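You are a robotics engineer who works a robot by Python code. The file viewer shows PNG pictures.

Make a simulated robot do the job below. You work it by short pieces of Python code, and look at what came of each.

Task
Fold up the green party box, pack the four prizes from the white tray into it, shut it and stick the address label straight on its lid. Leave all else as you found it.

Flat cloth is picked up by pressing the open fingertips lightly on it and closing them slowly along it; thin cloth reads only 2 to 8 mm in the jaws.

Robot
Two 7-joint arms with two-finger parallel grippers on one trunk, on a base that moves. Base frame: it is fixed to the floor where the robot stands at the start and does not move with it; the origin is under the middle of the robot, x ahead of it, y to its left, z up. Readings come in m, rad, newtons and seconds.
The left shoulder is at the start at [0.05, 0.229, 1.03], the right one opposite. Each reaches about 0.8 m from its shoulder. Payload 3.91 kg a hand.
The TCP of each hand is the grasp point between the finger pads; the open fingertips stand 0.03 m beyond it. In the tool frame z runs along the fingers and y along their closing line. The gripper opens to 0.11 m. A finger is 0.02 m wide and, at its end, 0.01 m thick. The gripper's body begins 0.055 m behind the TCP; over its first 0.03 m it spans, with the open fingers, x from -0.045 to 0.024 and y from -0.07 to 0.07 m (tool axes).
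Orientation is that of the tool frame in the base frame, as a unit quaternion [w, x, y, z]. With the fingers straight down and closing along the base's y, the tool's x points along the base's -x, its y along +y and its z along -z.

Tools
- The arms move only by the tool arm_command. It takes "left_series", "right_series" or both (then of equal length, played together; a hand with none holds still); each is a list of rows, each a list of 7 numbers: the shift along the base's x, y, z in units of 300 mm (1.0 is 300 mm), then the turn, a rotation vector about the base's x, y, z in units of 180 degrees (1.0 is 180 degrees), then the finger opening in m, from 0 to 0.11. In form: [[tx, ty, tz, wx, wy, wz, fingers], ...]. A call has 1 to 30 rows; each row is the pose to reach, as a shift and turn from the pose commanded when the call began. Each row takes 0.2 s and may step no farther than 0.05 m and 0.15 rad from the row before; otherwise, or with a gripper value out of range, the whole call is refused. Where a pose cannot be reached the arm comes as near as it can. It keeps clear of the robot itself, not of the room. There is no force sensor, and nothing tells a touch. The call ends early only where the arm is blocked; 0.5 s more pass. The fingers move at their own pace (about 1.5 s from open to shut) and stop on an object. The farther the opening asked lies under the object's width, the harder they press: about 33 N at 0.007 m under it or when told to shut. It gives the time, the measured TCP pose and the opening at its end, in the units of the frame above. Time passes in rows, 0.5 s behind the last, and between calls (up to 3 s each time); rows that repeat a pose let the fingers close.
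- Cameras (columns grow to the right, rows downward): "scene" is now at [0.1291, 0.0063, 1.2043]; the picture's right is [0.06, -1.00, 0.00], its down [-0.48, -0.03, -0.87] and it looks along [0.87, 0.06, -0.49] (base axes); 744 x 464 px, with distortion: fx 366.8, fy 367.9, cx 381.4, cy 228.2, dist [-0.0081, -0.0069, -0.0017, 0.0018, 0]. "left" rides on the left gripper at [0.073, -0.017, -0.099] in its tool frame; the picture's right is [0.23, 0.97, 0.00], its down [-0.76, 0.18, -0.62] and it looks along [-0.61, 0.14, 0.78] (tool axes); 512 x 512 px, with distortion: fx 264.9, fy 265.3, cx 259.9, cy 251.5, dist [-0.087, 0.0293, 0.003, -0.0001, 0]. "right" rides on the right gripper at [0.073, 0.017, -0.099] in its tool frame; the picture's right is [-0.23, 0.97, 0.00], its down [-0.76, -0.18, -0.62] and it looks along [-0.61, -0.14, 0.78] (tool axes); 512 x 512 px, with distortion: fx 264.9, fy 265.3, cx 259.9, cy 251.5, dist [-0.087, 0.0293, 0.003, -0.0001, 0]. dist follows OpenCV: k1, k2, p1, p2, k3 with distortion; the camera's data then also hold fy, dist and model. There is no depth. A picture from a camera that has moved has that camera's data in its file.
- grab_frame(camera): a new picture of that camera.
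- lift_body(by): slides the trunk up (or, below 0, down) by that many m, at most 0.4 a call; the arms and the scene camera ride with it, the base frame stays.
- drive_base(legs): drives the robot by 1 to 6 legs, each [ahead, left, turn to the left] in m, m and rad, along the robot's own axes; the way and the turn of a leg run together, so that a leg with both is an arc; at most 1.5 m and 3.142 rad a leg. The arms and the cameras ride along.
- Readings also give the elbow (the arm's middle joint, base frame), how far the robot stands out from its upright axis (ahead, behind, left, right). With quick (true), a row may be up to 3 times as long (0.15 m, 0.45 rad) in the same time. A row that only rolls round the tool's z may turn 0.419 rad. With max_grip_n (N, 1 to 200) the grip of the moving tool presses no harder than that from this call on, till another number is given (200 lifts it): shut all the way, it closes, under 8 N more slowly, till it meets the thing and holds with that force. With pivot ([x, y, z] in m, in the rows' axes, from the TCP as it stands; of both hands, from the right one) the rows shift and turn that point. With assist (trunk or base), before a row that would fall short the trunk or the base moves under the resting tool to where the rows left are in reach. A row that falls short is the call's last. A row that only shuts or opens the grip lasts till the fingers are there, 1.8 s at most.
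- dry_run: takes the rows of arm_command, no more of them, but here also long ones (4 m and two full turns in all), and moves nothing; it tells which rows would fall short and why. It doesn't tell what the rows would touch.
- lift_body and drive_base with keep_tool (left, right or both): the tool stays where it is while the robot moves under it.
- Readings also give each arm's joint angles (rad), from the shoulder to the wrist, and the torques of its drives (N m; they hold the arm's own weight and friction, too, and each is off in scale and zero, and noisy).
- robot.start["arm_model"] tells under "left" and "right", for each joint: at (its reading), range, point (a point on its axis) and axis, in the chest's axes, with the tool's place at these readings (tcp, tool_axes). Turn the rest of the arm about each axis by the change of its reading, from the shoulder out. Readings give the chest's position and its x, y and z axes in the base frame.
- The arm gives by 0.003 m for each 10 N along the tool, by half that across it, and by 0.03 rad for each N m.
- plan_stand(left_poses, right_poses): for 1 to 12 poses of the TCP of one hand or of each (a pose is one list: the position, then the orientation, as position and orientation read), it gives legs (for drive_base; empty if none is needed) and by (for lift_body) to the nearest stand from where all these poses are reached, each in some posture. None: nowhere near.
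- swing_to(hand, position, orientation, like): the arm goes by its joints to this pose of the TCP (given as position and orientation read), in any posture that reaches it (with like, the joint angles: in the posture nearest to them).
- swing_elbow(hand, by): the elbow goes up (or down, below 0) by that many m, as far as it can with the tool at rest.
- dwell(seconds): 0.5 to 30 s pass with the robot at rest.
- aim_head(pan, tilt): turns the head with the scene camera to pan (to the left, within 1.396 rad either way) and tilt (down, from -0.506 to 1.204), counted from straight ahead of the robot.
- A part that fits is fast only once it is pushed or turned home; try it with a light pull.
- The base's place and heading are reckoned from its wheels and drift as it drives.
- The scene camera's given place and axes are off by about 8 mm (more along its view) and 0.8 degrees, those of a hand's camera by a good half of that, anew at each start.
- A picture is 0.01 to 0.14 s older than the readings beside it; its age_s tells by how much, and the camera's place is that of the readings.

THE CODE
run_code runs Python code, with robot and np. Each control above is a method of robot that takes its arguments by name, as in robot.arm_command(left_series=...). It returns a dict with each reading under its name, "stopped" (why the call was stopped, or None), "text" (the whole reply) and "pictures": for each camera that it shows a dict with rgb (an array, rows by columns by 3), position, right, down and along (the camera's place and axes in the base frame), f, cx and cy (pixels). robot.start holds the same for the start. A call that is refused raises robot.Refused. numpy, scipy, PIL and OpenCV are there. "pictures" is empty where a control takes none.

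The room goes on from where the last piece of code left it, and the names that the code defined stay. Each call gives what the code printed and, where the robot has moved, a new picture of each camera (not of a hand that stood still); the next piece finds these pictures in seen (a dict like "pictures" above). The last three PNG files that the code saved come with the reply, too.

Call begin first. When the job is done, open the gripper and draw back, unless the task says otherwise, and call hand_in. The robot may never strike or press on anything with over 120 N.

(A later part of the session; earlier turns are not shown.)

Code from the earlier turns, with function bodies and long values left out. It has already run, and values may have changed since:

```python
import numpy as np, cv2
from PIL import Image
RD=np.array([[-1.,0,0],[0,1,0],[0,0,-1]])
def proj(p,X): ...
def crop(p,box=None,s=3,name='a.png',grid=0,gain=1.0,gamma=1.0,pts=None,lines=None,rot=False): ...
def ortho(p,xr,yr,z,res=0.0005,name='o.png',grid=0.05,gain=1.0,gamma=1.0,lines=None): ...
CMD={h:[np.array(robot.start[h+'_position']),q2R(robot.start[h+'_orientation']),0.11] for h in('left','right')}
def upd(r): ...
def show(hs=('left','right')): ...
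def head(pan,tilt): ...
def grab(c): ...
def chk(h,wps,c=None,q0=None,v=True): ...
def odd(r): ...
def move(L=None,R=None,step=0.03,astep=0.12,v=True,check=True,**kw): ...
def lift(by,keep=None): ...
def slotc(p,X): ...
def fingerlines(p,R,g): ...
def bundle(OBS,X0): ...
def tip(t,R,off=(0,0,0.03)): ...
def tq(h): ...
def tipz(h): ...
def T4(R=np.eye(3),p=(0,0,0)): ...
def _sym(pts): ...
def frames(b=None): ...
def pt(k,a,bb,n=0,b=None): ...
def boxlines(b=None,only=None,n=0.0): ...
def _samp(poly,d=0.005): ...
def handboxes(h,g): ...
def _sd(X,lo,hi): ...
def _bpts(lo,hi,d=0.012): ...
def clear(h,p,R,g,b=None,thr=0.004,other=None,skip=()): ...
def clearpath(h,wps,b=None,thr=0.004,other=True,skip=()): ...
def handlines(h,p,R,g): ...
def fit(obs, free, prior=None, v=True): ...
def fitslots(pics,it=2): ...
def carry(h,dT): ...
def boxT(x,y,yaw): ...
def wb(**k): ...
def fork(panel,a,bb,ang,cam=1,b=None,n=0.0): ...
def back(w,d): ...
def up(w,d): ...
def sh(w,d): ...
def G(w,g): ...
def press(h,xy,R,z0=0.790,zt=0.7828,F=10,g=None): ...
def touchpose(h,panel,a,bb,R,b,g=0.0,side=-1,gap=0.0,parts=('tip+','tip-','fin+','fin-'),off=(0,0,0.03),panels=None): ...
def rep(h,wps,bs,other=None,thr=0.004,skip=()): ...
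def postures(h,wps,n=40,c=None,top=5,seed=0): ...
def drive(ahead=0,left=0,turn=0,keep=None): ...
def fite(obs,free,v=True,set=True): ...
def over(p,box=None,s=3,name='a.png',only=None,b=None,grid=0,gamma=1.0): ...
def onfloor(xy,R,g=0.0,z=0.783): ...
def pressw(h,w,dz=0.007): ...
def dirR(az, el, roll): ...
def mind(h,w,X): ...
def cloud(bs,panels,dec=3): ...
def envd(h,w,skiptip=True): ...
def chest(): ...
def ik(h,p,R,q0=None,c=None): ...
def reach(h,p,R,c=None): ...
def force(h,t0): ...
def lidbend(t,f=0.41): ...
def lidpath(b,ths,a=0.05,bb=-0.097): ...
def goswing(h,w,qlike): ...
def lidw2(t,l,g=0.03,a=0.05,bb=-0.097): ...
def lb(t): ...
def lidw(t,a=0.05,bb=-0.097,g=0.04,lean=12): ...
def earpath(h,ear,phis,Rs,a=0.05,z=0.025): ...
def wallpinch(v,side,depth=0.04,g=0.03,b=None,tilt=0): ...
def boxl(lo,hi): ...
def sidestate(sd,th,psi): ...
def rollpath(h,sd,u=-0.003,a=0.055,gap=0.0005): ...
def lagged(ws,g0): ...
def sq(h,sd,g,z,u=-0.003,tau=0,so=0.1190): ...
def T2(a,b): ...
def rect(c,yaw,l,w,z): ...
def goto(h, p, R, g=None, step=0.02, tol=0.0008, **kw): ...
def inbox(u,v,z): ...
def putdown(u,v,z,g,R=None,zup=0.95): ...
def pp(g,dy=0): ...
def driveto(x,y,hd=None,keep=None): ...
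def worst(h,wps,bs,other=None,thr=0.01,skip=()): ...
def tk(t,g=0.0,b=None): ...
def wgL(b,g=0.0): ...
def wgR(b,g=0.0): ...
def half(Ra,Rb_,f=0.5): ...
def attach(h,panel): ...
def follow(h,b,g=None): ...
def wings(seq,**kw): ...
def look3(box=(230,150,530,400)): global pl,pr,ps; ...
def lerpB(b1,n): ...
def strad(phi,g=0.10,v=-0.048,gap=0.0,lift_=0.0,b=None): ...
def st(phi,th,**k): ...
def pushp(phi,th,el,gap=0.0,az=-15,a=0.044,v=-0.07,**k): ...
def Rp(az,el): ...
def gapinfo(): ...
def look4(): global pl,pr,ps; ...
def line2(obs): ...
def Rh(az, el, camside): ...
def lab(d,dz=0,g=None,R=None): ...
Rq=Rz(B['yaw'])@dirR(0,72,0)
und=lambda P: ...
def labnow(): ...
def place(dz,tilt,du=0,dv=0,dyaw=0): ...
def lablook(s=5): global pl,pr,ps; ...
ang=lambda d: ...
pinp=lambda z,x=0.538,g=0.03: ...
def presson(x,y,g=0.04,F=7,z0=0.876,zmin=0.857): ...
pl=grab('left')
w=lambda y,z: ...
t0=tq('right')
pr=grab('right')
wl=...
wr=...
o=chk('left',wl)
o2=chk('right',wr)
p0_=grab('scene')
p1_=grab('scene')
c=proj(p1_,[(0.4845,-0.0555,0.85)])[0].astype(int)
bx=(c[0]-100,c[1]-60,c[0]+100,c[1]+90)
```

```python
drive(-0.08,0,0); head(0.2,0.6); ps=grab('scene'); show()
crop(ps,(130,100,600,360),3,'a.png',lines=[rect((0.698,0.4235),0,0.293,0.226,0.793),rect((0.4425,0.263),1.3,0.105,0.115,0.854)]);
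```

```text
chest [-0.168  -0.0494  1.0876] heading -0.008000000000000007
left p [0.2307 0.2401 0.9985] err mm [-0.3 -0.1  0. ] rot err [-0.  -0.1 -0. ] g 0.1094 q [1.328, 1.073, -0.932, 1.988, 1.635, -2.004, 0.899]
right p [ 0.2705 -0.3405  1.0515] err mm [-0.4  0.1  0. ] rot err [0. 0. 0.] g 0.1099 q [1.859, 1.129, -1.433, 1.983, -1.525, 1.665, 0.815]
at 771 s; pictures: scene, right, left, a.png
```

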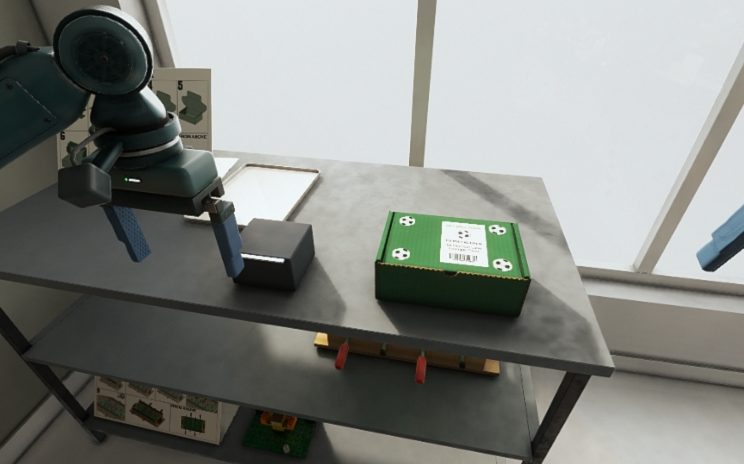

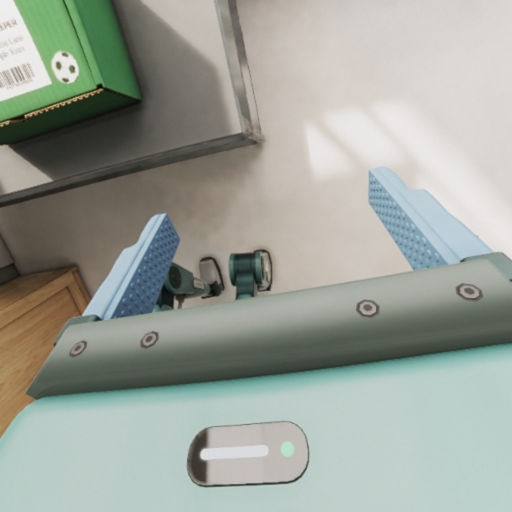

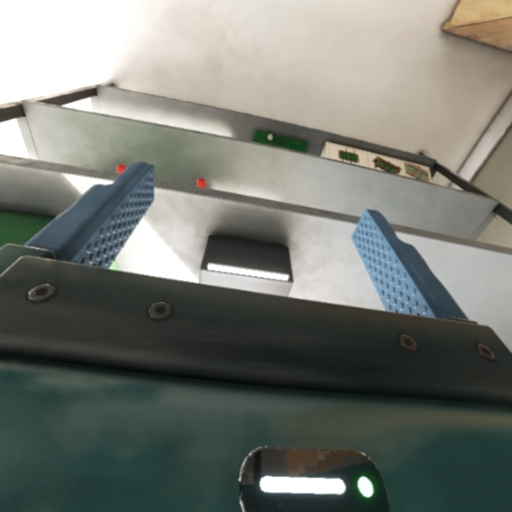

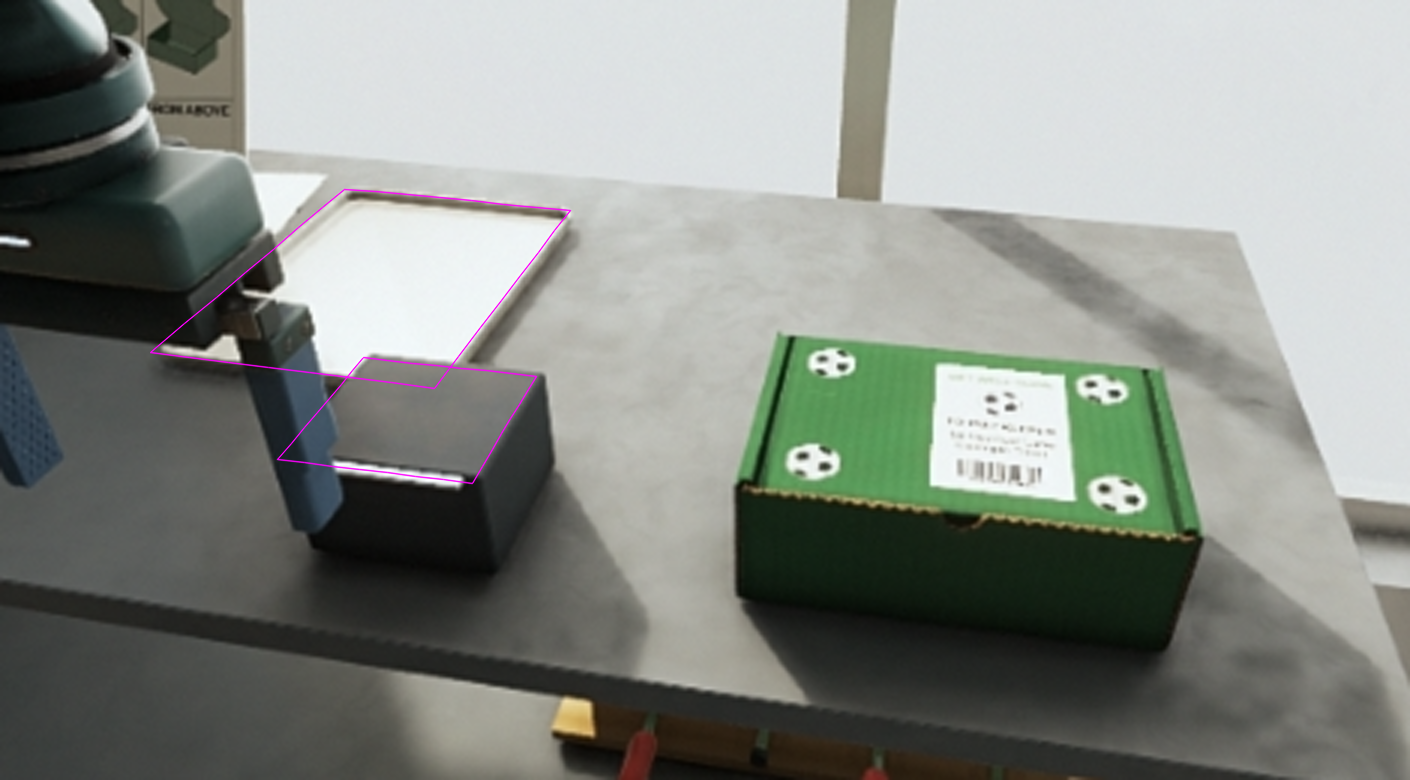

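Request:
hand_in()

```text
Handed in.
```

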